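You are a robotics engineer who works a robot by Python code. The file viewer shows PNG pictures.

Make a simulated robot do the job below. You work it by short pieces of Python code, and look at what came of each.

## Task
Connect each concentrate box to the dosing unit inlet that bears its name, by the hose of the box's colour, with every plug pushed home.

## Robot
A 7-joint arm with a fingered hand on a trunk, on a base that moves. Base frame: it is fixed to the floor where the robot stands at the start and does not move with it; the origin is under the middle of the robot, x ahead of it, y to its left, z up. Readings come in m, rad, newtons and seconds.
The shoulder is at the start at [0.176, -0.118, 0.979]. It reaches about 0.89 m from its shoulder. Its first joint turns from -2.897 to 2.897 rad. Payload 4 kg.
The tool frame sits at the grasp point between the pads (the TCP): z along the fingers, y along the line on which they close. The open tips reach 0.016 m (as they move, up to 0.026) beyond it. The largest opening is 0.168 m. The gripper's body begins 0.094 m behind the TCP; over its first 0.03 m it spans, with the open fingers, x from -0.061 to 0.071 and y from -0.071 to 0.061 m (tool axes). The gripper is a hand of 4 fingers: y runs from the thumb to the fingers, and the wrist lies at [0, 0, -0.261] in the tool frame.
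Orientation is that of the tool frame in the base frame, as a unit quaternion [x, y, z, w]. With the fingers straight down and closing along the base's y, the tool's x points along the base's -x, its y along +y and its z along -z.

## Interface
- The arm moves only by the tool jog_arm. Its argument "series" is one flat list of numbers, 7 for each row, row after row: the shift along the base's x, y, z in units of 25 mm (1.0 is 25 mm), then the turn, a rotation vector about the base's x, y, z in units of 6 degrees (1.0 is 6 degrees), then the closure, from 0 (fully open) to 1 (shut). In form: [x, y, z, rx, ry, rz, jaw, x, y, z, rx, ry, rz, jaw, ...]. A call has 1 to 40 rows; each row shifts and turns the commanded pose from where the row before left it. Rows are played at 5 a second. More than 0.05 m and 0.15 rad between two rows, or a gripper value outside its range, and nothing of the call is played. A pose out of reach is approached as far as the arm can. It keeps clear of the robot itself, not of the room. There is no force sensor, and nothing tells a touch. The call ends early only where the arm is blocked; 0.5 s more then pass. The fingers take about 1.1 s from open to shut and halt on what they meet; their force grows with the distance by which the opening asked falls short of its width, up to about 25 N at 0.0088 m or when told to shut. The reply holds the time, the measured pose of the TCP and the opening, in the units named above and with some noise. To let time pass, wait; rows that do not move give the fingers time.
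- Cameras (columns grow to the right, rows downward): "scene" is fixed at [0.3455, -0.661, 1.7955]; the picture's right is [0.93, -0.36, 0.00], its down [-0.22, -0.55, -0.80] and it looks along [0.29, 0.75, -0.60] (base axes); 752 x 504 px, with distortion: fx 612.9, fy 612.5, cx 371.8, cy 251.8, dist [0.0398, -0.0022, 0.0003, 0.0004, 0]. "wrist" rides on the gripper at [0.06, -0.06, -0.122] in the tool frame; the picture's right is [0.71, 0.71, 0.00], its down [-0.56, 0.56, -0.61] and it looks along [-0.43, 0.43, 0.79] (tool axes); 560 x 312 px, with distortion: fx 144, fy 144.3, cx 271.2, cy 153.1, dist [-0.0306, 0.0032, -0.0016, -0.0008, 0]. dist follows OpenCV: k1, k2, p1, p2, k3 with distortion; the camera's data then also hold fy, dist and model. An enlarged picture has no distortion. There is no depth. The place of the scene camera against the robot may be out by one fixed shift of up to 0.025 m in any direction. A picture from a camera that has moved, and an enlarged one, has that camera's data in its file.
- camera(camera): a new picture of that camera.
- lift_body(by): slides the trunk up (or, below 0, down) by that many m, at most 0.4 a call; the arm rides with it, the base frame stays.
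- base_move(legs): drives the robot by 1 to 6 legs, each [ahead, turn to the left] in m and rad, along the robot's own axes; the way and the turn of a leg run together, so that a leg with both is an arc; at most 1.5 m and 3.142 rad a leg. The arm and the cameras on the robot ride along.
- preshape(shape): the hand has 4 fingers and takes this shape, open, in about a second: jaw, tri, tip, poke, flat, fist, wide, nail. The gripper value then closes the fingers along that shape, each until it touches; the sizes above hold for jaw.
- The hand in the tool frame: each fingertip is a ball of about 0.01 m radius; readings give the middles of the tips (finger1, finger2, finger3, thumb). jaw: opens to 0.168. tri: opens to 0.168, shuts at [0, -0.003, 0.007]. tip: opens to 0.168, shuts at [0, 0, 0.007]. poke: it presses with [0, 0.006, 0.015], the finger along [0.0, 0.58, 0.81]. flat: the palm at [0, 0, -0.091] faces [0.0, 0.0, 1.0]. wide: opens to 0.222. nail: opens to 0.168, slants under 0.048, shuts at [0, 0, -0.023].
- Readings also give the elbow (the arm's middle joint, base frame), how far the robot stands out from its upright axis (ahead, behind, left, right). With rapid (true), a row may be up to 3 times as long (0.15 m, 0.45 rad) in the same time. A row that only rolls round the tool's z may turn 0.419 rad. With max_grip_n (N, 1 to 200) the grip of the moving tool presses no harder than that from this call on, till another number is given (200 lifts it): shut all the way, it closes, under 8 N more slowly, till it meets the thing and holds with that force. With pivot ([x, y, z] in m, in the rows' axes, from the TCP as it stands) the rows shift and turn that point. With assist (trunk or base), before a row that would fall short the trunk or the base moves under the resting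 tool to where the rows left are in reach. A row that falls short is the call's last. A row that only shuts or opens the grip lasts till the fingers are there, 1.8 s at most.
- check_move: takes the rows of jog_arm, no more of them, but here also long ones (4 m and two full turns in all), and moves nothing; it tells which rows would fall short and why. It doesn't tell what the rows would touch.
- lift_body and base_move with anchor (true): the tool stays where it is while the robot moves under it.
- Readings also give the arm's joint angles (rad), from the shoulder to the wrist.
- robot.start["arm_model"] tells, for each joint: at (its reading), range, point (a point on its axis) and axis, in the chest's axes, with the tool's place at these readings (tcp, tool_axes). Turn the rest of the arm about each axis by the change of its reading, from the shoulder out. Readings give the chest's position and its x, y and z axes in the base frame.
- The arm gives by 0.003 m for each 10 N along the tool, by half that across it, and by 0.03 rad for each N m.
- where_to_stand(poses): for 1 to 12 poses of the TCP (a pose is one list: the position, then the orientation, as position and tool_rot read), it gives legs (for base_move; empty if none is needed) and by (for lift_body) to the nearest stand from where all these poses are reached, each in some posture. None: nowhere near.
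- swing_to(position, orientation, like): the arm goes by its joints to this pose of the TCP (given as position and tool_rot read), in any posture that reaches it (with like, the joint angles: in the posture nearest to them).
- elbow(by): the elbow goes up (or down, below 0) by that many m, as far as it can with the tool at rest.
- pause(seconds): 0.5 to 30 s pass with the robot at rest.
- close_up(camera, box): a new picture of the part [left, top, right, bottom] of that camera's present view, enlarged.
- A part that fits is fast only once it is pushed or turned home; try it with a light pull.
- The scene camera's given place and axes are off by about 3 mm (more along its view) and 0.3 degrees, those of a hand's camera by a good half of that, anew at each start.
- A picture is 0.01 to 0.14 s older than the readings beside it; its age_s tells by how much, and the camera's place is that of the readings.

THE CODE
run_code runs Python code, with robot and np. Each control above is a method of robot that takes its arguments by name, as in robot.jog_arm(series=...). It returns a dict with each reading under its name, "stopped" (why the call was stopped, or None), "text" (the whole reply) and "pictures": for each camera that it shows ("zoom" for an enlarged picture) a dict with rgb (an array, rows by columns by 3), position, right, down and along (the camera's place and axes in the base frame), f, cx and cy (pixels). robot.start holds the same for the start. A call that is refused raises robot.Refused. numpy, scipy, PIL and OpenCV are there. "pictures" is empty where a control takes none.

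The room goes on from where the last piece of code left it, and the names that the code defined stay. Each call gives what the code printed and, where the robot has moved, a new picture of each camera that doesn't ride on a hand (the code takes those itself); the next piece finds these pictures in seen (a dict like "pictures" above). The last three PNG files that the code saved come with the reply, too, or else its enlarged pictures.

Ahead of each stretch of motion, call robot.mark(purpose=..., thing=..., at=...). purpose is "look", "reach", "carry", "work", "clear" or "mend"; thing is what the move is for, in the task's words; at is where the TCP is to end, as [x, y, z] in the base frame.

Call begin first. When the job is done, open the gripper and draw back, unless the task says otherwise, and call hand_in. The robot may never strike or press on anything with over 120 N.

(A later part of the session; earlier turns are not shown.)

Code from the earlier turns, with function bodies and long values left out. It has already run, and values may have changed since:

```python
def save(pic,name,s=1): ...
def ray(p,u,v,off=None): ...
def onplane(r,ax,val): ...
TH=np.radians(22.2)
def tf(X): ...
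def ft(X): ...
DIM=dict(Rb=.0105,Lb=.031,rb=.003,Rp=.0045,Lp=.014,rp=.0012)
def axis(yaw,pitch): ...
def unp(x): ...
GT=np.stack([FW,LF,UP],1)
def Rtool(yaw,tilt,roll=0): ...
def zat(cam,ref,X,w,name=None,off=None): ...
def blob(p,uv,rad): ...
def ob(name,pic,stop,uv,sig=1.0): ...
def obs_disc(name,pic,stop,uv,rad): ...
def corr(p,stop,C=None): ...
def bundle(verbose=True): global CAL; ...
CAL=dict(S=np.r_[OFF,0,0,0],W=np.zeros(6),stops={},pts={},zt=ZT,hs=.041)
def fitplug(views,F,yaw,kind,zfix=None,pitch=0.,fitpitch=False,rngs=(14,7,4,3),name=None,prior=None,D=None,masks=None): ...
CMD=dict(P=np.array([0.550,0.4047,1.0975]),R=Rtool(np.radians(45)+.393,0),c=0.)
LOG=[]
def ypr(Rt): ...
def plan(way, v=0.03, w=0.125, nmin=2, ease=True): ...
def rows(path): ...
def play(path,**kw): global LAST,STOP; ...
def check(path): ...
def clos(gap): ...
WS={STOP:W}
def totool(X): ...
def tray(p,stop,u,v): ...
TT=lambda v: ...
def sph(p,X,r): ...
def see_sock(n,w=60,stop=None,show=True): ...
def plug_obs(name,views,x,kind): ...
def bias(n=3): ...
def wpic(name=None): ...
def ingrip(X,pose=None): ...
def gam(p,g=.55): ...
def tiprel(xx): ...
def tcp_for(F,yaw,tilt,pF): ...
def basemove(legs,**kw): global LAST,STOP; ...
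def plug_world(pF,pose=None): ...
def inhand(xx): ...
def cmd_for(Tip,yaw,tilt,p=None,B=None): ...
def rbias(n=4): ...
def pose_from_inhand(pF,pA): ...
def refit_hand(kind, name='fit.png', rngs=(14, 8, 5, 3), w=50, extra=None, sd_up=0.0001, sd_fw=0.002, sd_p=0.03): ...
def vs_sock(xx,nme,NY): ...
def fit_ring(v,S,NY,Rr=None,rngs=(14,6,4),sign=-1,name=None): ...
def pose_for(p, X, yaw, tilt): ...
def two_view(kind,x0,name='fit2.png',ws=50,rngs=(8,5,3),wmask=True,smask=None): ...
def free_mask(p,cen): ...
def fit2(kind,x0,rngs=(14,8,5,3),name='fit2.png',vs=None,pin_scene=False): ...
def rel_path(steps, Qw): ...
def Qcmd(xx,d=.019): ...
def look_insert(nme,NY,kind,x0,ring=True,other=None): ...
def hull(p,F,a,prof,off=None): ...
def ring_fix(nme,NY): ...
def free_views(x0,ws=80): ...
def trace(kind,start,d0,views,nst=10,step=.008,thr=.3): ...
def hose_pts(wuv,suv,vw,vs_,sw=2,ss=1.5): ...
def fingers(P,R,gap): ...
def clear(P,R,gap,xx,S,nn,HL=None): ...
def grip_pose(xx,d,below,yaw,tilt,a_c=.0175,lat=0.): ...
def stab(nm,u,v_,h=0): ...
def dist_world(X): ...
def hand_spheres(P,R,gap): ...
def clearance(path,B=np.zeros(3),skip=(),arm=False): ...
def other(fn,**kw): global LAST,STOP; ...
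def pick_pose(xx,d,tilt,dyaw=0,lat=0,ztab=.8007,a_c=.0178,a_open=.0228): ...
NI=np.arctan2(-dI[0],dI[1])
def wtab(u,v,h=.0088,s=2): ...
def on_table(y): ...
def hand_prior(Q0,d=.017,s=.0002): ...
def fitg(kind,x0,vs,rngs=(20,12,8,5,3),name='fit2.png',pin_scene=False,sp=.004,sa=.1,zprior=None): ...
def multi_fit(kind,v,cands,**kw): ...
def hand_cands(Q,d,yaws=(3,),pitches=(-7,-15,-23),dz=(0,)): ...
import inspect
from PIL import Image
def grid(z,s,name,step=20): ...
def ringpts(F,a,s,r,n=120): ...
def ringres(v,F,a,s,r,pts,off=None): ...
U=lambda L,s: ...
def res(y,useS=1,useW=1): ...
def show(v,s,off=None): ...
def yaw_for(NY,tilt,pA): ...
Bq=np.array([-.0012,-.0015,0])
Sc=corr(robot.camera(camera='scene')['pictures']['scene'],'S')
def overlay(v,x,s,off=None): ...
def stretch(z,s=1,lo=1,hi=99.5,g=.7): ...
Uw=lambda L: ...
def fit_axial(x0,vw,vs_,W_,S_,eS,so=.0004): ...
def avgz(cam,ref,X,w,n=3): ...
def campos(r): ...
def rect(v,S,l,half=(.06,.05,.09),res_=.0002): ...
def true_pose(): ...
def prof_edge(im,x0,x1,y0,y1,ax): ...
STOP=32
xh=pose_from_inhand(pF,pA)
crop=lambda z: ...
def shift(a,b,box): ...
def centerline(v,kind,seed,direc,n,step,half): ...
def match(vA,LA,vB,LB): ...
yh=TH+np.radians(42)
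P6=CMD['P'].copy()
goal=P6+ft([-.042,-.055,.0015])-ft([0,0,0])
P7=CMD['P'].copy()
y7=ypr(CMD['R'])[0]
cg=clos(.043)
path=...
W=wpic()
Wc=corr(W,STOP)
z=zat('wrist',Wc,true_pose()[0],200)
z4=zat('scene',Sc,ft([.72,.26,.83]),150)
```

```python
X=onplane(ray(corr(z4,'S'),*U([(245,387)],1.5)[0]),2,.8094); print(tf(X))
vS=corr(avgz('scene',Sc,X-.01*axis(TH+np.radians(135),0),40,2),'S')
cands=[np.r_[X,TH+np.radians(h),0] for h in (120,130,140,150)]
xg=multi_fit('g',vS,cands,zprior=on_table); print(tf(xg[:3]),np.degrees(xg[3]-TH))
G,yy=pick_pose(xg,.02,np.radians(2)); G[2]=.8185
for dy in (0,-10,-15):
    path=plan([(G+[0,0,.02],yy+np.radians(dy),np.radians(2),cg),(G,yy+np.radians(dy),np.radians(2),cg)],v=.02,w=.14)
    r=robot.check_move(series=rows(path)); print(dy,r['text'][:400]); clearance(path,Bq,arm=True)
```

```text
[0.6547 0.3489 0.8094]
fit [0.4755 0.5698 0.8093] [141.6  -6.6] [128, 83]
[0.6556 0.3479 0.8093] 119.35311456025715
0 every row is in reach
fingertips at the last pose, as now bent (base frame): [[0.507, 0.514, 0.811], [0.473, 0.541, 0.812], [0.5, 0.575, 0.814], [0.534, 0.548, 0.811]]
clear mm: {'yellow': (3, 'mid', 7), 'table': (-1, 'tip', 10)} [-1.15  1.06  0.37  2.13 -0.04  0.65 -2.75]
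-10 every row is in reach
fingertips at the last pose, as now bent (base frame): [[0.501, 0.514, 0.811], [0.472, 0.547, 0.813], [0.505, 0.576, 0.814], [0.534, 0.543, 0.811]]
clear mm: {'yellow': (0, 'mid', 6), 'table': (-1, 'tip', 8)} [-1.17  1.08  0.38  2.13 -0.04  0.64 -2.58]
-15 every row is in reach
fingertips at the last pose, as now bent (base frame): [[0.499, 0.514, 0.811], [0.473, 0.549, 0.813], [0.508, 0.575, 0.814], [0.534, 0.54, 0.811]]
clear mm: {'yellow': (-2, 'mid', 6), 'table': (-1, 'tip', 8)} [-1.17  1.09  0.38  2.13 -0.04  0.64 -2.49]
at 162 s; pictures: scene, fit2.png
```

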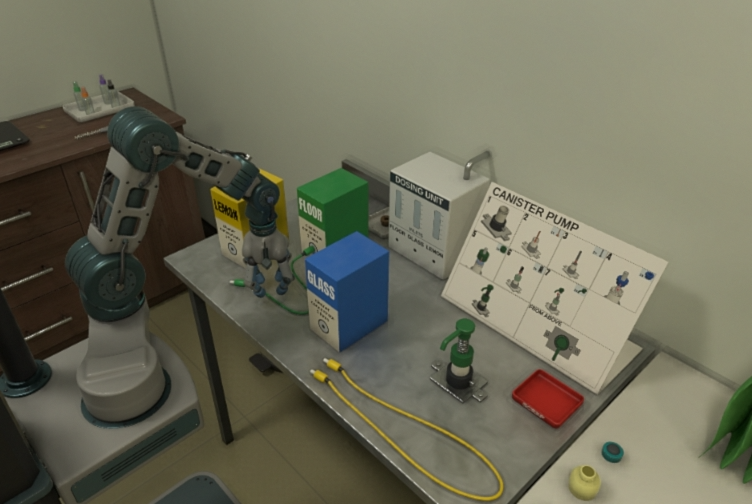

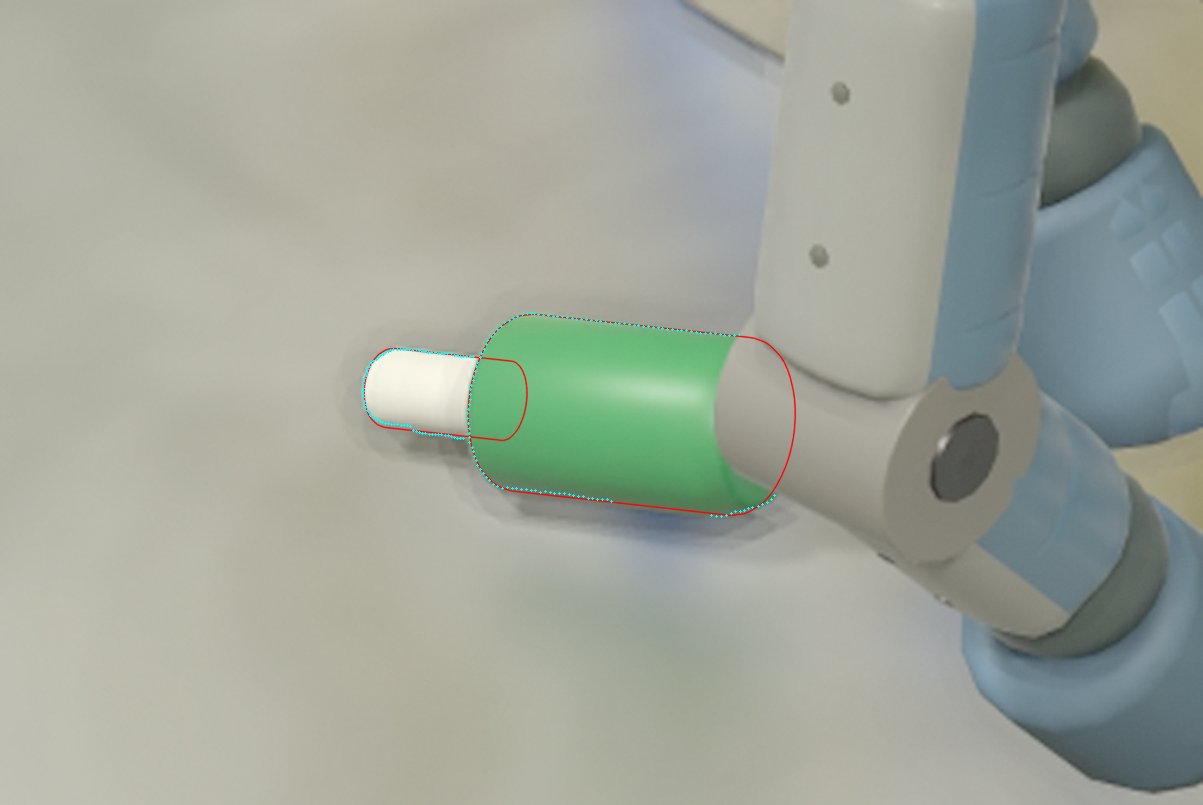

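```python
for st,P_,R_,Pm,Rm,r_ in LOG:
    if 'fingertips' in r_ and st<=30:
        t_=np.array(r_['fingertips']); print(st,r_['time_s'],'z %.4f tilt %.0f'%(Pm[2],np.degrees(ypr(R_)[1])),'gap',r_['finger_gap'],'r',(np.hypot(t_[:,0],t_[:,1])*1000).round(1),'z',(t_[:,2]*1000).round(1))
```

```text
2 9.2 z 0.8781 tilt 5 gap 0.0436 r [32.1 32.3 31.9 30.8] z [6.9 7.4 6.8 7.3]
3 10.7 z 0.8211 tilt 6 gap 0.0435 r [30.9 32.3 31.9 30.8] z [5.5 7.4 6.8 7.3]
4 13.3 z 0.8198 tilt 6 gap 0.0229 r [21.  21.5 21.5 19.3] z [7.1 7.3 7.2 6.8]
5 15.1 z 0.8206 tilt 5 gap 0.0424 r [31.9 29.8 30.7 30.7] z [6.3 7.2 6.4 6.7]
6 21.9 z 0.8199 tilt 5 gap 0.0321 r [ 7.9 17.4 19.2 14.8] z [-1.9  3.2  2.7  0.6]
7 24.9 z 0.8395 tilt 5 gap 0.0321 r [ 7.2 17.4 19.2 14.8] z [-1.8  3.2  2.7  0.6]
8 36.5 z 0.8375 tilt 5 gap 0.0321 r [ 7.2 17.4 19.2 14.8] z [-1.8  3.2  2.7  0.6]
9 45.3 z 0.8463 tilt 12 gap 0.0322 r [ 7.2 17.4 19.2 14.8] z [-1.8  3.2  2.7  0.6]
10 53.1 z 0.8479 tilt 9 gap 0.0322 r [ 7.2 17.4 19.2 14.8] z [-1.8  3.2  2.7  0.6]
11 63.0 z 0.8487 tilt 10 gap 0.0322 r [ 7.2 17.4 17.9 14.8] z [-1.8  3.2  2.8  0.6]
12 70.7 z 0.8500 tilt 16 gap 0.0322 r [ 7.2 17.4 17.9 14.8] z [-1.8  3.2  2.8  0.6]
13 78.9 z 0.8509 tilt 20 gap 0.0401 r [28.6 30.  29.2 29.7] z [6.9 6.9 7.2 5.8]
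14 82.3 z 0.8330 tilt 31 gap 0.0439 r [31.5 31.4 31.4 30.6] z [7.2 5.8 6.6 5.7]
15 85.7 z 0.9451 tilt -0 gap 0.0439 r [31.5 31.4 31.4 30.6] z [7.2 5.8 6.6 5.7]
16 89.6 z 0.8542 tilt -0 gap 0.0439 r [31.5 31.4 31.4 30.6] z [7.2 5.8 6.6 5.7]
17 91.1 z 0.8527 tilt -0 gap 0.0439 r [31.5 31.4 31.4 30.6] z [7.2 5.8 6.6 5.7]
18 92.5 z 0.8185 tilt 2 gap 0.0441 r [31.5 31.4 31.4 30.6] z [7.2 5.8 6.6 5.7]
19 94.5 z 0.8155 tilt 2 gap 0.0309 r [12.3 21.2 21.6 16. ] z [2.  3.6 4.9 2.1]
20 101.7 z 0.8466 tilt 11 gap 0.029 r [23.9 22.8 23.  23.4] z [6.4 5.8 6.8 5.6]
21 104.5 z 0.8483 tilt 2 gap 0.0438 r [31.  30.9 30.9 31.6] z [7.  7.4 7.3 6.9]
22 105.8 z 0.8179 tilt 2 gap 0.0443 r [30.6 30.9 30.9 31.3] z [6.1 7.4 7.3 6.1]
23 107.0 z 0.8174 tilt 2 gap 0.0407 r [27.1 26.5 26.6 27.7] z [6.9 5.1 5.2 6.3]
24 110.0 z 0.8229 tilt 15 gap 0.0335 r [23.2 24.5 22.9 24.2] z [5.9 6.5 6.5 5.9]
25 114.0 z 0.8191 tilt 2 gap 0.0277 r [19.5 23.6 24.3 21. ] z [4.8 5.3 6.7 5.6]
26 115.6 z 0.8236 tilt 20 gap 0.0264 r [22.2 22.9 23.  22.1] z [7.2 6.9 7.4 6.5]
27 116.5 z 0.8250 tilt 27 gap 0.025 r [22.2 22.9 23.  22.4] z [7.2 6.9 7.4 6.7]
28 117.4 z 0.8235 tilt 27 gap 0.0194 r [17.1 22.  23.  15.2] z [4.4 8.  7.4 6.2]
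29 127.4 z 1.0696 tilt 25 gap 0.0187 r [ 7.  18.5 21.   8.4] z [1.  5.7 5.8 1.8]
30 129.3 z 1.0998 tilt 42 gap 0.018 r [ 5.5 18.5 21.4  8.4] z [0.7 5.7 6.8 1.8]
at 162 s; pictures: none, as the robot has not moved
```

```python
G,yy=pick_pose(xg,.02,np.radians(2),lat=0); G[2]=.8185; G=G-Bq; ax_=axis(yy,0)
robot.mark(purpose='reach',thing='free green plug',at=[float(v) for v in G])
path=plan([(G-.028*ax_+[0,0,.023],yy-np.radians(18),np.radians(2),cg),(G-.006*ax_+[0,0,.02],yy,np.radians(2),cg)],v=.015,w=.14)
clearance(path,Bq,arm=True); r=robot.check_move(series=rows(path)); print(len(path),r['text'][:50])
if 'every row' in r['text']:
    r=play(path,max_grip_n=4)
    W=wpic(); Wc=corr(W,STOP); z=zat('wrist',Wc,true_pose()[0],200); save(gam(z),'a.png',2)
    v=corr(zat('wrist',Wc,xg[:3]-.012*ax_,70),STOP)
    xg2=multi_fit('g',v,[xg,xg+[0,0,0,.1,0],xg+[0,0,0,-.1,0]],zprior=on_table); print(tf(xg2[:3]),np.degrees(xg2[3]-TH)); inhand(xg2); tiprel(xg2)
```

```text
clear mm: {'yellow': (3, 'mid', 8), 'table': (18, 'tip', 0)} [-1.14  1.06  0.33  2.11 -0.04  0.72 -2.76]
10 every row is in reach
fingertips at the last pose,
stop 44 t 164.6 stopped None pos [0.5101 0.5425 0.8381] err mm [-1.  -1.5 -0.4] rot err [ 0.0006  0.0037 -0.0011] gap 0.0417
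  q [-1.145, 1.066, 0.332, 2.103, -0.045, 0.723, -2.752] chest [0.1619, 0.1949, 1.0568] tips [[0.0325, -0.0007, 0.0067], [-0.0007, 0.0313, 0.0072], [-0.0315, 0.0007, 0.0064], [0.0004, -0.0315, 0.007]]
fit [0.4773 0.57   0.8091] [140.9  -7.7] [149, 29]
[0.6573 0.3474 0.8091] 118.73652890465765
in hand: F [ 0.0422 -0.0018 -0.0309] yaw -0.3 pitch -9.9
  tip along -0.0690 lat 0.0239 up 0.0126
  tip along -0.0235 lat 0.0233 up 0.0200
  tip along -0.0232 lat -0.0202 up 0.0208
  tip along -0.0678 lat -0.0206 up 0.0124
at 165 s; pictures: scene, a.png, fit2.png
```

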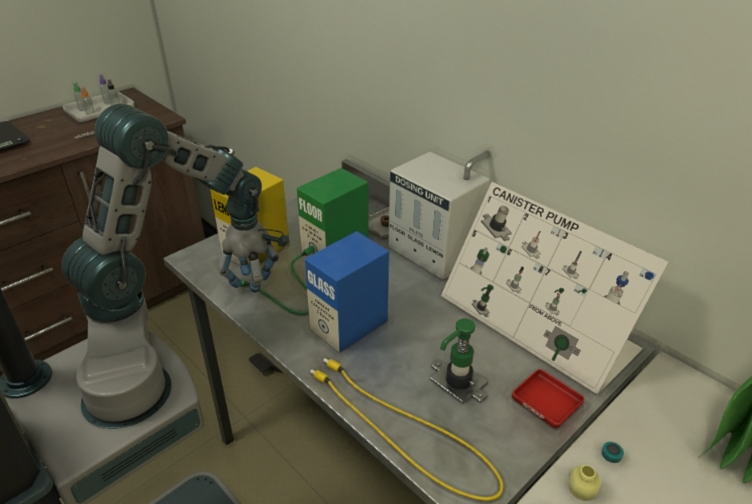

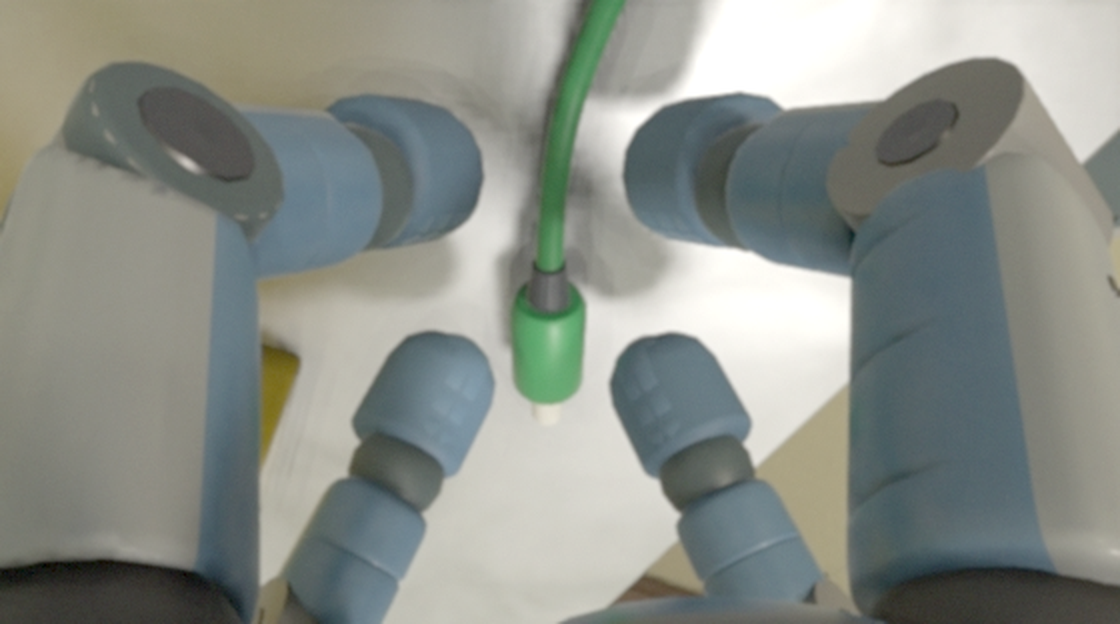

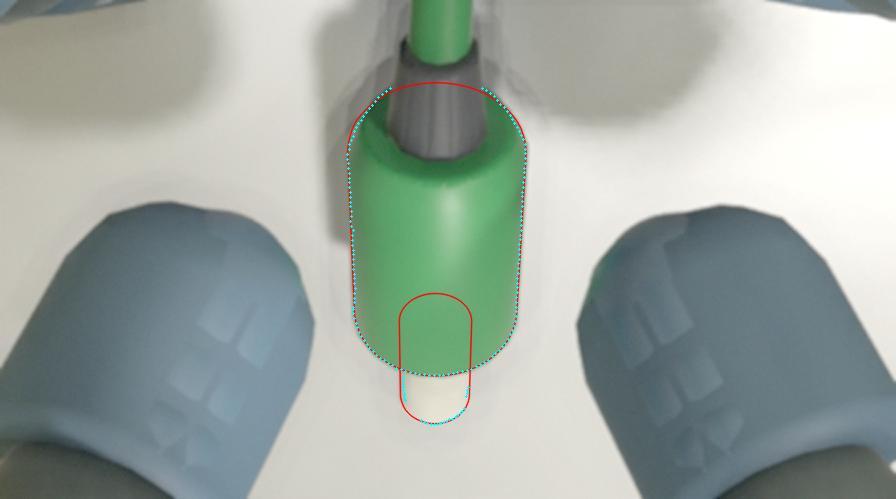

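```python
lat_=axis(yy+np.pi/2,0); G=CMD['P']+.006*ax_-.0007*lat_; G[2]=.8183; R2=CMD['R'].copy(); Pa=CMD['P'].copy()
path=[(Pa+(G-Pa)*np.array([f_,f_,h_]),R2,cg) for f_,h_ in ((.4,.25),(.8,.55),(1,.85),(1,1))]
r=play(path,max_grip_n=4)
r=play([(G,R2,clos(.026))],max_grip_n=4)
W=wpic(); Wc=corr(W,STOP); v=corr(zat('wrist',Wc,xg2[:3]-.016*ax_,90),STOP); save(gam(v),'a.png',2)
xg3=multi_fit('g',v,[xg2],zprior=on_table); inhand(xg3); tiprel(xg3)
```

```text
stop 45 t 165.6 stopped None pos [0.507  0.5475 0.8193] err mm [ 0.2 -0.8  1. ] rot err [ 0.002   0.0024 -0.004 ] gap 0.0417
  q [-1.152, 1.054, 0.382, 2.117, -0.044, 0.66, -2.735] chest [0.1619, 0.1947, 1.0569] tips [[0.0325, -0.0007, 0.0067], [-0.0007, 0.0313, 0.0072], [-0.0315, 0.0007, 0.0064], [0.0002, -0.0297, 0.0066]]
stop 46 t 166.6 stopped None pos [0.5049 0.5463 0.8177] err mm [-1.9 -2.  -0.6] rot err [ 0.002   0.0024 -0.004 ] gap 0.0289
  q [-1.152, 1.054, 0.382, 2.117, -0.044, 0.658, -2.735] chest [0.1618, 0.1948, 1.0568] tips [[0.0209, 0.0, 0.0044], [-0.0003, 0.0227, 0.0058], [-0.0245, 0.0003, 0.0062], [0.0, -0.0193, 0.0043]]
fit [0.4778 0.5687 0.8092] [141.5  -8.2] [80, 30]
in hand: F [ 0.0339 -0.0011 -0.0098] yaw 0.2 pitch -10.3
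  tip along -0.0488 lat 0.0160 up -0.0034
  tip along -0.0180 lat 0.0170 up 0.0008
  tip along -0.0167 lat -0.0160 up 0.0006
  tip along -0.0478 lat -0.0124 up -0.0031
at 167 s; pictures: scene, a.png, fit2.png
```

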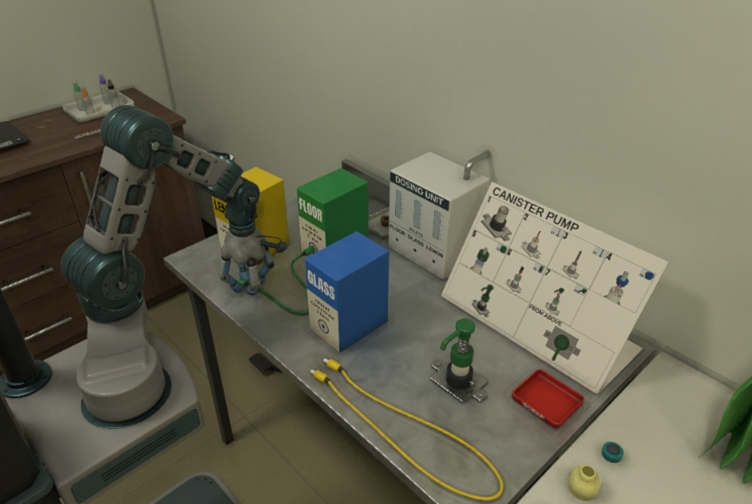

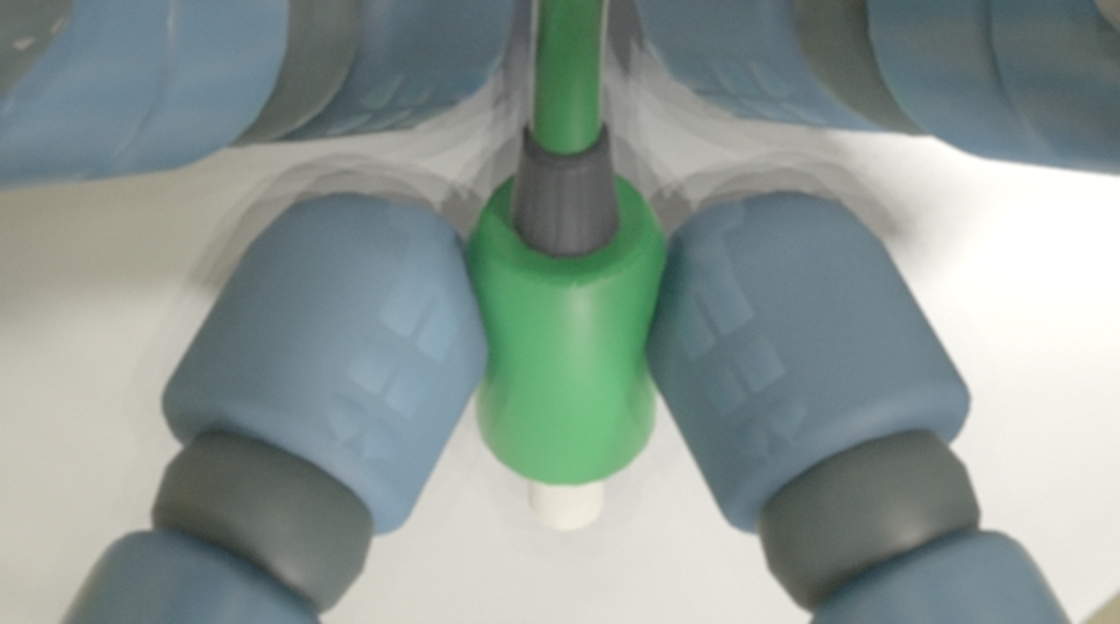

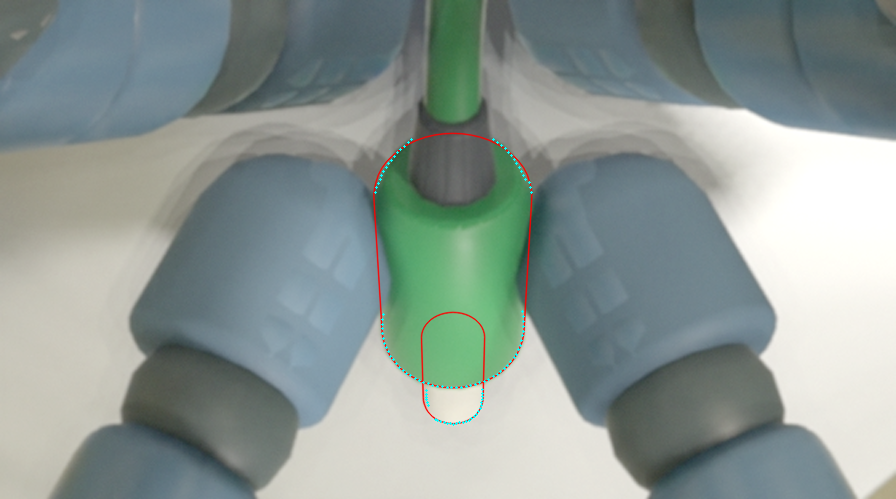

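```python
Rear=CMD['P']+CMD['R']@GT@[-.0143,0,-.0052]
robot.mark(purpose='carry',thing='free green plug to the FLOOR inlet',at=[float(v) for v in ft([1.0,.166,.848])])
path=rel_path([([0,0,h],np.radians(t_),CMD['c']) for h,t_ in ((.0003,6),(.0006,11),(.001,16),(.0012,21),(.0012,24))],Rear)
clearance(path,Bq,arm=True); r=robot.check_move(series=rows(path)); print(r['text'][:50])
if 'every row' in r['text']:
    r=play(path,max_grip_n=4)
    W=wpic(); Wc=corr(W,STOP); P,R=true_pose(); Q=P+R@GT@[.0165,-.0011,-.0062]
    v=corr(zat('wrist',Wc,Q,90),STOP); save(gam(v),'a.png',2)
    xg4=multi_fit('g',v,hand_cands([.0165,-.0011,-.0065],.0174,yaws=(0,),pitches=(-10,-18,-26,-34)),sp=.002); pF,pA=inhand(xg4); tiprel(xg4)
    z4=zat('scene',Sc,Q,70); save(gam(z4,.8),'b.png',1.3)
```

```text
clear mm: {'yellow': (6, 'mid', 1), 'table': (-1, 'tip', 0)} [-0.91  1.11  0.49  2.04 -0.48  0.83 -2.74]
every row is in reach
fingertips at the last pose,
stop 47 t 168.1 stopped None pos [0.5072 0.5452 0.8258] err mm [-2.1 -1.1  1.4] rot err [ 0.0044  0.0028 -0.0018] gap 0.0288
  q [-0.944, 1.145, 0.508, 2.018, -0.487, 0.84, -2.735] chest [0.162, 0.1945, 1.0571] tips [[0.0205, -0.0006, 0.0041], [-0.0003, 0.0227, 0.0058], [-0.0235, 0.0, 0.0062], [0.0, -0.0193, 0.0043]]
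fit [0.4784 0.5692 0.8251] [141.5   8.5] [72, 24]
in hand: F [ 0.0359 -0.0011 -0.0147] yaw -0.0 pitch -15.8
  tip along -0.0518 lat 0.0152 up -0.0036
  tip along -0.0213 lat 0.0170 up 0.0033
  tip along -0.0208 lat -0.0155 up 0.0030
  tip along -0.0505 lat -0.0125 up -0.0034
at 168 s; pictures: scene, a.png, fit2.png, b.png
```

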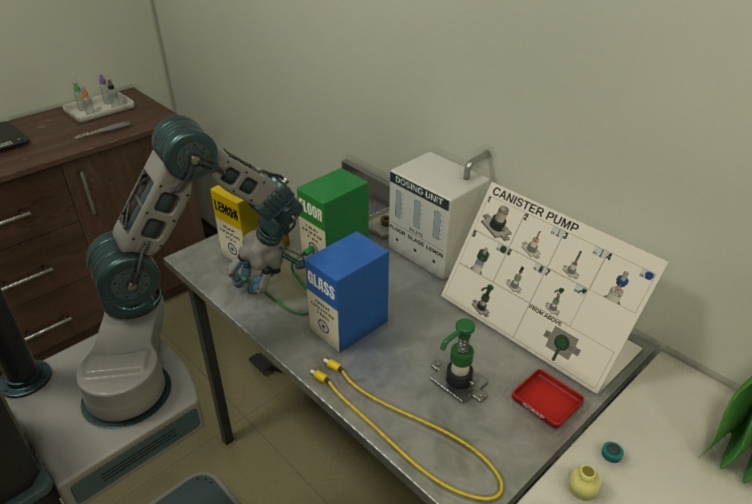

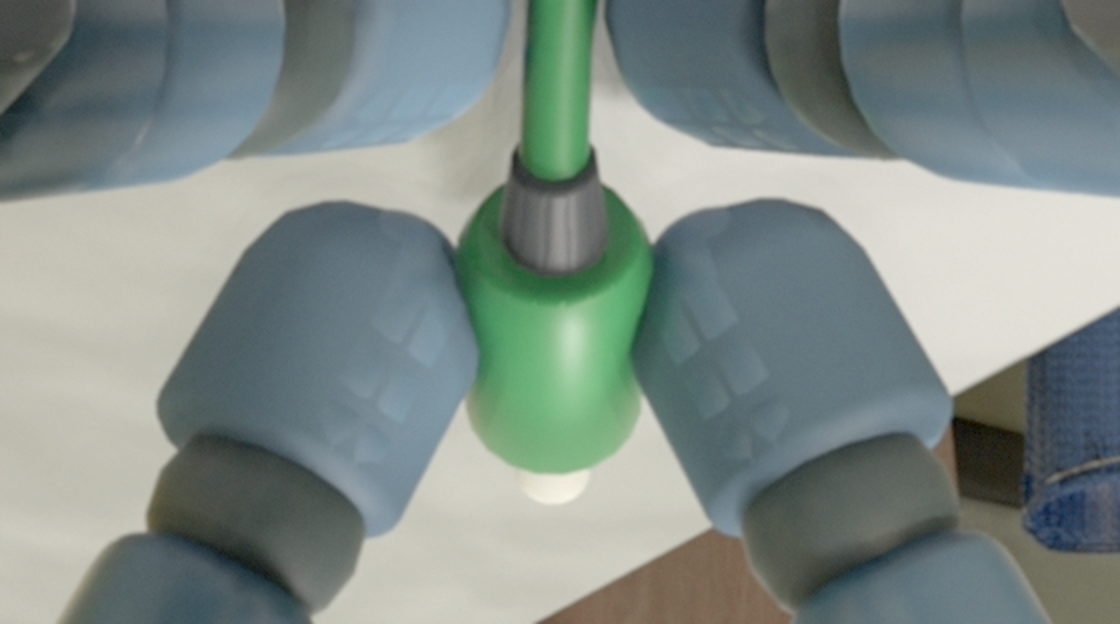

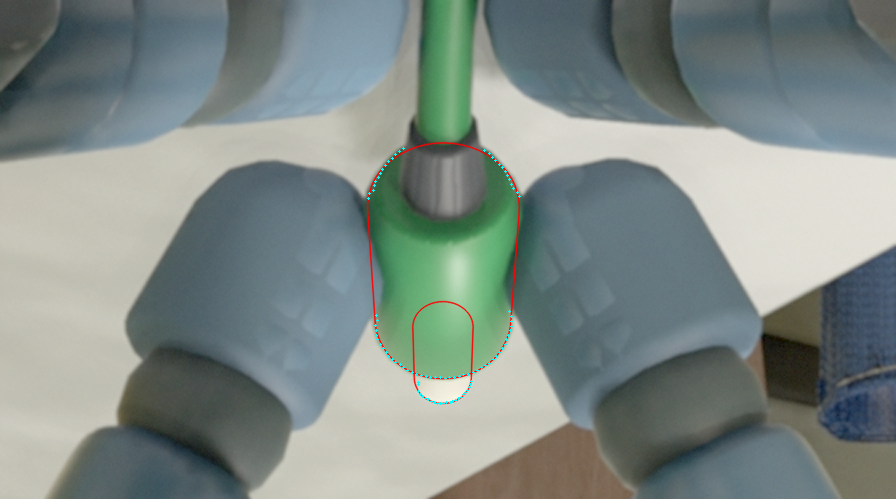

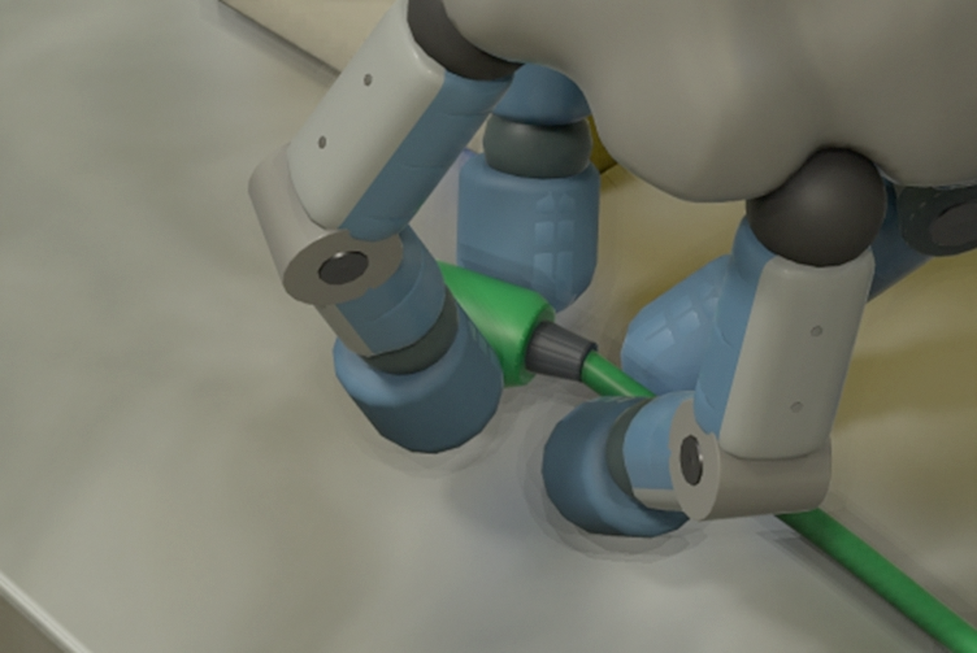

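```python
Rear=CMD['P']+CMD['R']@GT@[-.0143,0,-.0052]
path=rel_path([([0,0,h],np.radians(t_),CMD['c']) for h,t_ in ((0,26),(0,29),(0,32),(0,35),(0,37))],Rear)
clearance(path,Bq,arm=True); r=robot.check_move(series=rows(path)); print(r['text'][:50])
if 'every row' in r['text']:
    r=play(path,max_grip_n=2.5)
    W=wpic(); Wc=corr(W,STOP); P,R=true_pose(); Q=P+R@GT@[.0165,-.0011,-.0062]
    v=corr(zat('wrist',Wc,Q,90),STOP); save(gam(v),'a.png',2)
    xg4=multi_fit('g',v,hand_cands([.0165,-.0011,-.0065],.0174,yaws=(0,),pitches=(-10,-18,-26,-34)),sp=.001); pF,pA=inhand(xg4); tiprel(xg4)
    z4=zat('scene',Sc,Q,70); Image.fromarray(overlay(corr(z4,'S'),xg4,1.3)).save('b.png')
```

```text
clear mm: {'blue': (25, 'j5', 4), 'yellow': (12, 'mid', 0), 'table': (-1, 'tip', 4)} [-0.79  1.12  0.65  1.94 -0.73  0.92 -2.68]
every row is in reach
fingertips at the last pose,
stop 48 t 169.7 stopped None pos [0.5109 0.5438 0.8264] err mm [-0.5 -0.9 -0.2] rot err [0.001  0.0027 0.0024] gap 0.0292
  q [-0.789, 1.108, 0.653, 1.944, -0.735, 0.918, -2.676] chest [0.1619, 0.1948, 1.0571] tips [[0.0211, -0.0002, 0.005], [-0.0003, 0.0221, 0.0057], [-0.0235, 0.0, 0.0062], [0.0002, -0.0196, 0.0048]]
fit [0.4827 0.5649 0.832 ] [141.9   7. ] [67, 0]
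in hand: F [ 0.0312 -0.0007 -0.0162] yaw 0.4 pitch -30.1
  tip along -0.0455 lat 0.0157 up -0.0135
  tip along -0.0184 lat 0.0162 up 0.0014
  tip along -0.0177 lat -0.0158 up 0.0013
  tip along -0.0448 lat -0.0128 up -0.0128
at 170 s; pictures: scene, a.png, fit2.png, b.png
```

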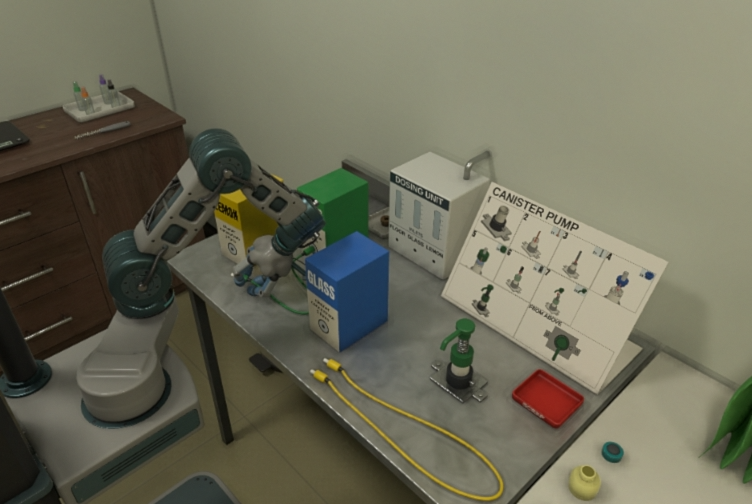

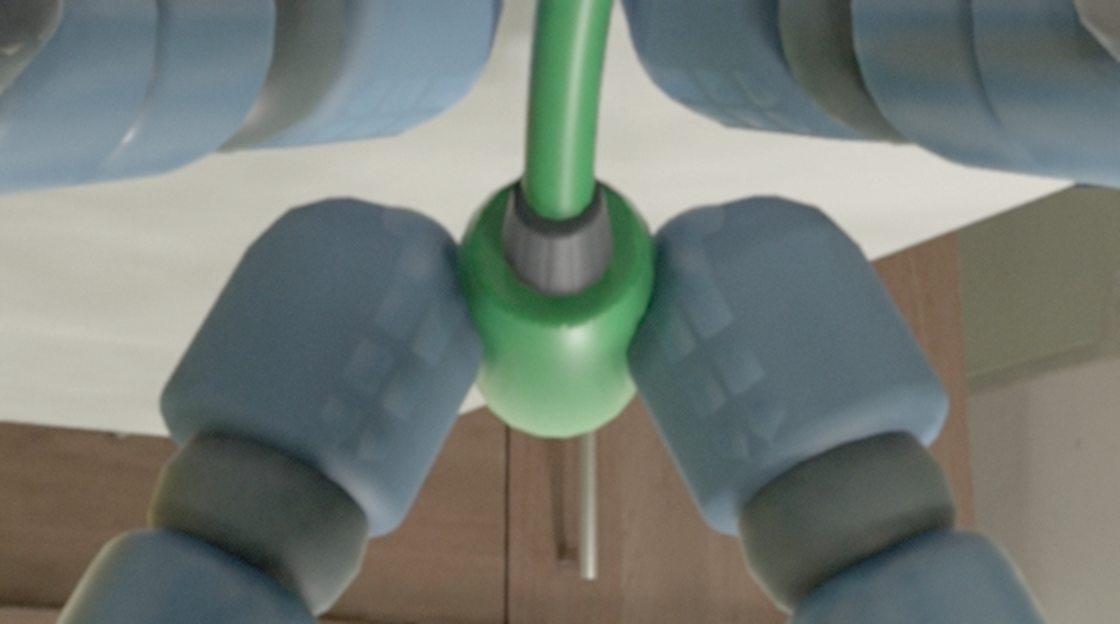

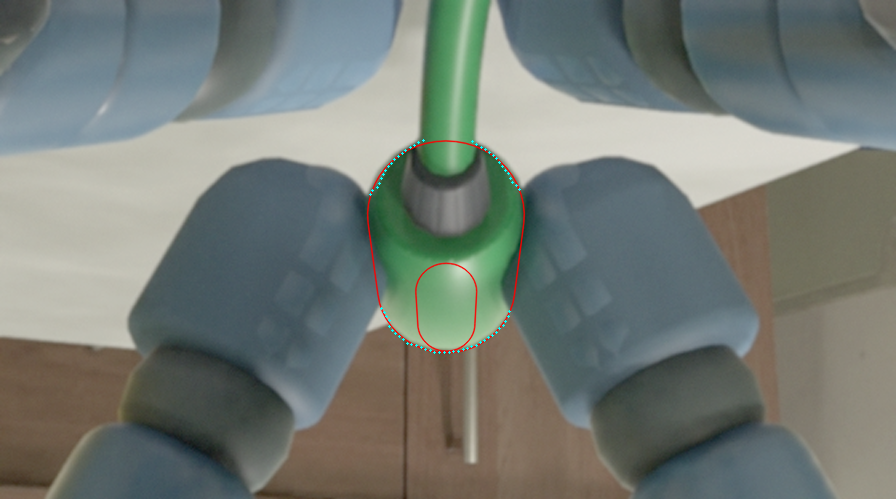

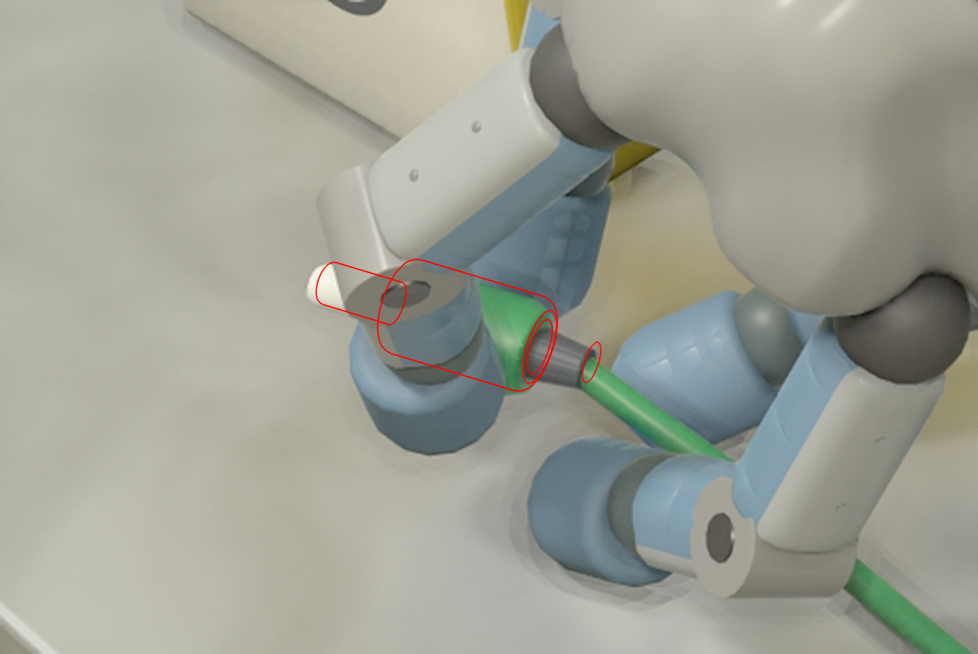

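```python
r=play([(CMD['P']+[0,0,.001],CMD['R'],clos(.012))]*4,max_grip_n=10)
def look_hand(kind='g',name='a.png',w=90,scene=True,sp=.001):
    global pF,pA,xh,Wc,vh
    W=wpic(); Wc=corr(W,STOP); x0=pose_from_inhand(pF,pA); Q=x0[:3]-.0174*axis(*x0[3:])
    vh=corr(zat('wrist',Wc,Q,w),STOP); save(gam(vh),name,2)
    p0=np.degrees(np.arcsin(pA[2])); q0=pF-.0174*pA
    xh=multi_fit(kind,vh,hand_cands(q0,.0174,yaws=(np.degrees(np.arctan2(pA[1],pA[0])),),pitches=(p0,p0-7,p0+7)),sp=sp); pF,pA=inhand(xh); tiprel(xh)
    if scene: Image.fromarray(overlay(corr(zat('scene',Sc,Q,70),'S'),xh,1.3)).save('b.png')
look_hand()
```

```text
stop 49 t 170.8 stopped None pos [0.5093 0.543  0.8273] err mm [-2.1 -1.7 -0.3] rot err [0.0018 0.0014 0.0003] gap 0.0257
  q [-0.789, 1.11, 0.649, 1.946, -0.737, 0.92, -2.674] chest [0.1619, 0.1947, 1.0571] tips [[0.0136, 0.0008, 0.0012], [0.0003, 0.0199, 0.0046], [-0.0204, 0.0005, 0.0049], [0.0, -0.0141, 0.0028]]
fit [0.4822 0.5644 0.8316] [143.7   6.4] [52, 0]
in hand: F [ 0.0311 -0.0003 -0.0176] yaw 2.5 pitch -30.6
  tip along -0.0424 lat 0.0120 up -0.0064
  tip along -0.0209 lat 0.0154 up 0.0024
  tip along -0.0210 lat -0.0130 up 0.0027
  tip along -0.0432 lat -0.0081 up -0.0081
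at 171 s; pictures: scene, a.png, fit2.png, b.png
```

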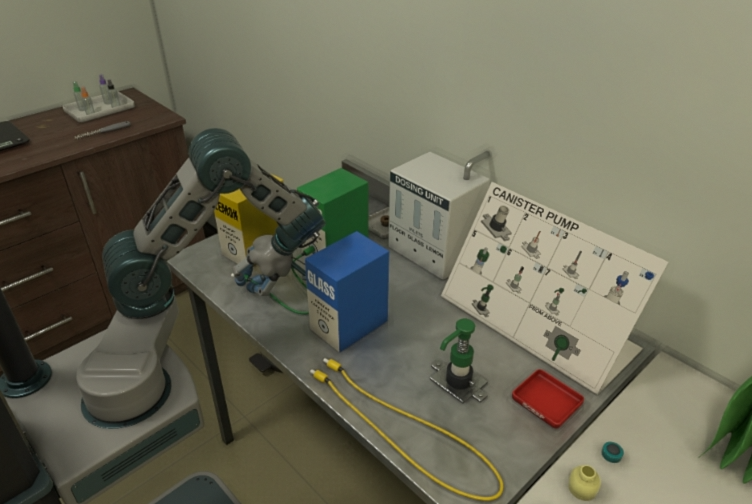

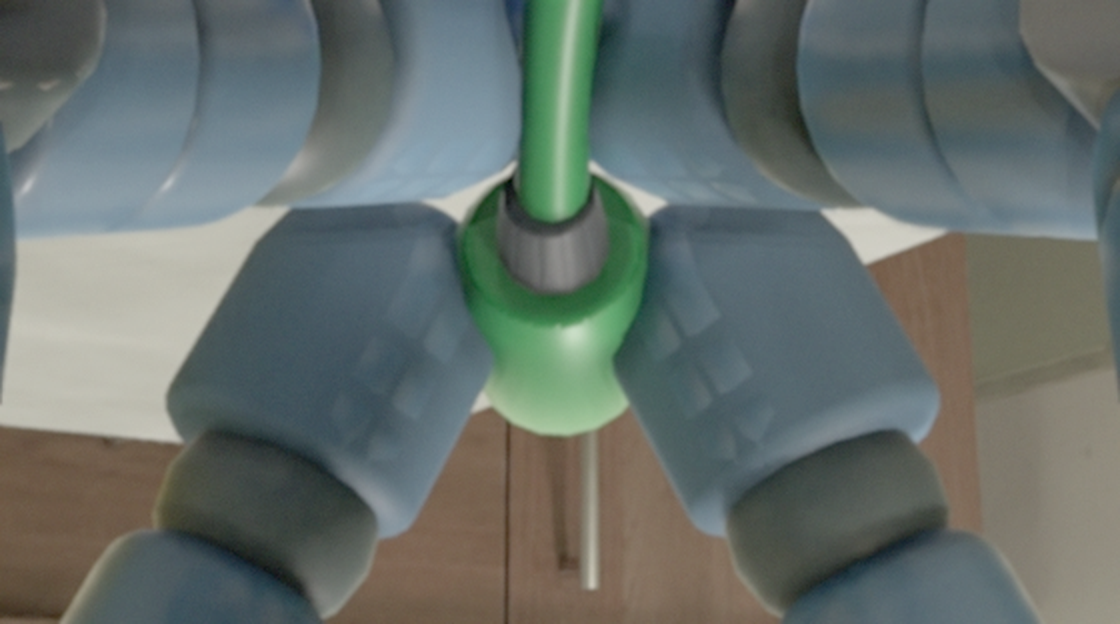

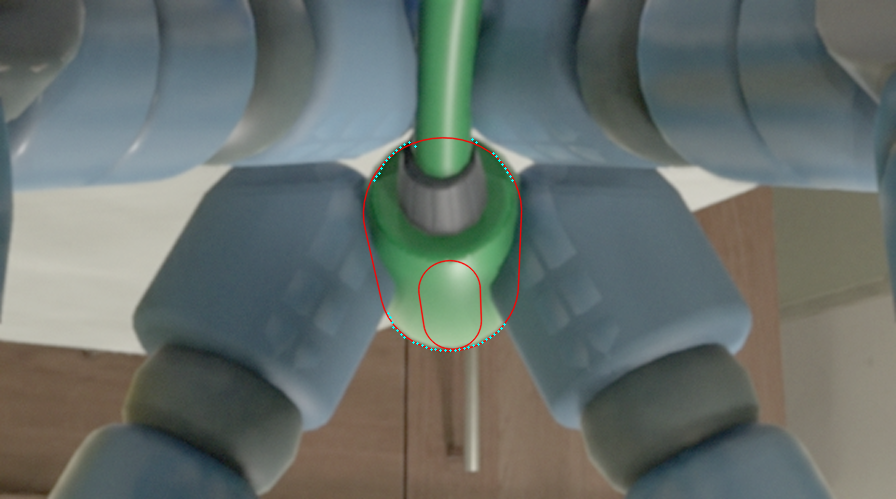

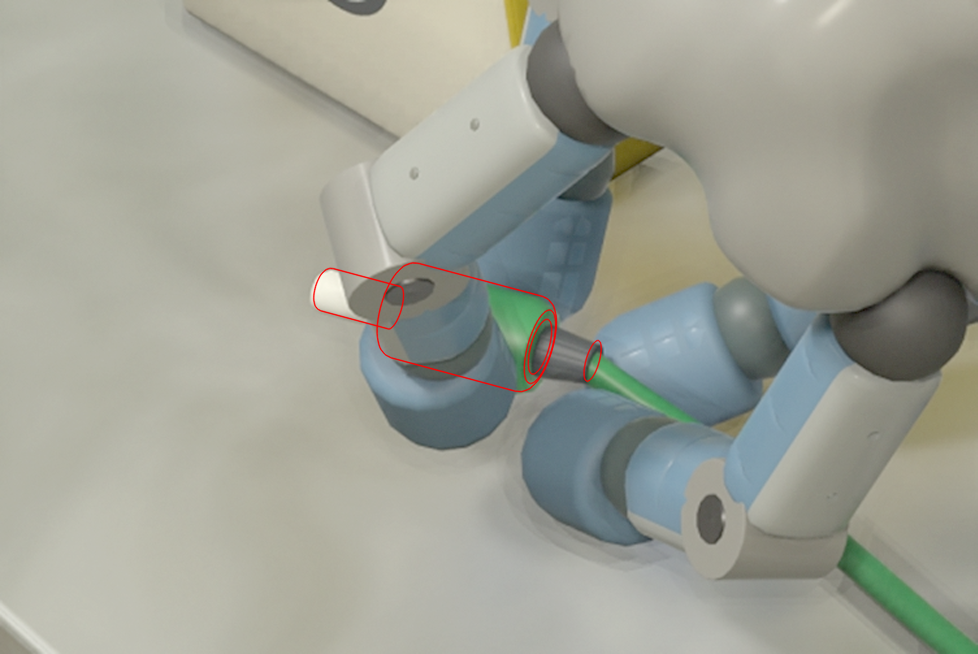

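```python
c=CMD['c']; SI=CAL['pts']['Fin']; nI=axis(NI,0); lI=axis(NI+np.pi/2,0); pT=pF+DIM['Lp']*pA
t=np.radians(31); yI,pp=yaw_for(NI,t,pA); yI=NI-np.radians(1); print(np.degrees(yI-TH),pp)
PA=cmd_for(SI-.025*nI+[0,0,.003],yI,t,B=Bq); print(tf(PA))
D=np.radians
way=[(ft([.68,.298,.868]),TH+D(106),D(33),c),(ft([.715,.235,.895]),TH+D(58),t,c),(ft([.775,.178,.895]),TH+D(8),t,c),(ft([.84,.1655,.885]),yI,t,c),(ft([.92,.1645,.868]),yI,t,c),(PA,yI,t,c)]
path=plan(way,v=.022,w=.125); check(path); clearance(path,Bq,arm=True)
PC=cmd_for(SI+.015*nI,yI,t,B=Bq); clearance([(PC,Rtool(yI,t),c)],Bq,arm=True)
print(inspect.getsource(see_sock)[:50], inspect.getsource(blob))
```

```text
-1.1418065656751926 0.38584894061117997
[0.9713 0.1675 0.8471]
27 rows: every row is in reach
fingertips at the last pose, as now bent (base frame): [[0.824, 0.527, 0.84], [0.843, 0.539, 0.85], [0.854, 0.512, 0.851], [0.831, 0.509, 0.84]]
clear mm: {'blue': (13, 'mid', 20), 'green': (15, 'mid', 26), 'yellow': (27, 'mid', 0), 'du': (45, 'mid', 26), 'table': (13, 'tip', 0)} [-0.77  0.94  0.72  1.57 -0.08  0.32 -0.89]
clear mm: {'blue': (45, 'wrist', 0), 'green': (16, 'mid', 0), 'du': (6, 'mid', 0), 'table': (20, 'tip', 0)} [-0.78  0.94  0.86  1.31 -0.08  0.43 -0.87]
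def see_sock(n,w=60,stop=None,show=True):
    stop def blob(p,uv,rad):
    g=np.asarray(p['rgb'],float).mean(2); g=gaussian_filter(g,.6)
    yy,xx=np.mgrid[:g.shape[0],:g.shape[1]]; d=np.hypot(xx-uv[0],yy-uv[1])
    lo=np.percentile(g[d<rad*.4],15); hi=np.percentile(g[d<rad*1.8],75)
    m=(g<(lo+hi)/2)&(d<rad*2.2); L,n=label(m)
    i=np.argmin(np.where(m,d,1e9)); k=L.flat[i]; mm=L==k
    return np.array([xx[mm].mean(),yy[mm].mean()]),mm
at 171 s; pictures: scene
```

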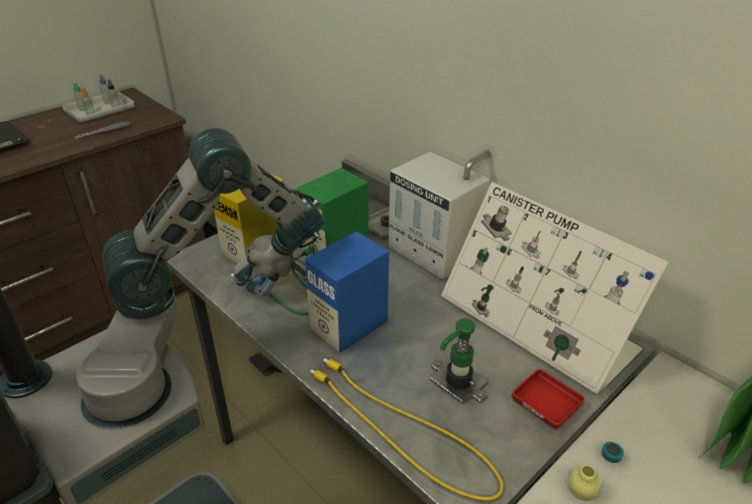

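```python
path=plan(way[:2]+[(ft([.785,.172,.893]),TH+D(3),t,c)],v=.022,w=.125); clearance(path,Bq,arm=True)
r=play(path,max_grip_n=10)
look_hand(scene=False); save(WS[STOP],'b.png',2)
z4=zat('scene',Sc,ft([.78,.2,.87]),170); save(gam(z4,.8),'c.png',1.5)
```

```text
clear mm: {'blue': (17, 'mid', 18), 'green': (51, 'mid', 18), 'yellow': (27, 'mid', 0), 'table': (13, 'tip', 0)} [-1.    1.39  0.17  2.27 -0.23  0.2  -1.12]
stop 50 t 175.0 stopped None pos [0.6611 0.4559 0.8929] err mm [-0.7  0.  -0.1] rot err [ 0.0023 -0.003  -0.0005] gap 0.0239
  q [-0.953, 1.337, 0.148, 2.299, -0.222, 0.188, -1.117] chest [0.1619, 0.1948, 1.0571] tips [[0.0142, 0.0002, 0.0035], [0.0003, 0.0199, 0.0046], [-0.0212, -0.0004, 0.0061], [0.0, -0.0141, 0.0028]]
fit [0.6921 0.4699 0.8921] [27.9 -4.3] [39, 0]
in hand: F [ 0.0294  0.     -0.0185] yaw 3.4 pitch -35.4
  tip along -0.0401 lat 0.0122 up -0.0105
  tip along -0.0200 lat 0.0152 up 0.0024
  tip along -0.0198 lat -0.0143 up 0.0015
  tip along -0.0416 lat -0.0079 up -0.0101
at 175 s; pictures: scene, fit2.png, b.png, c.png
```

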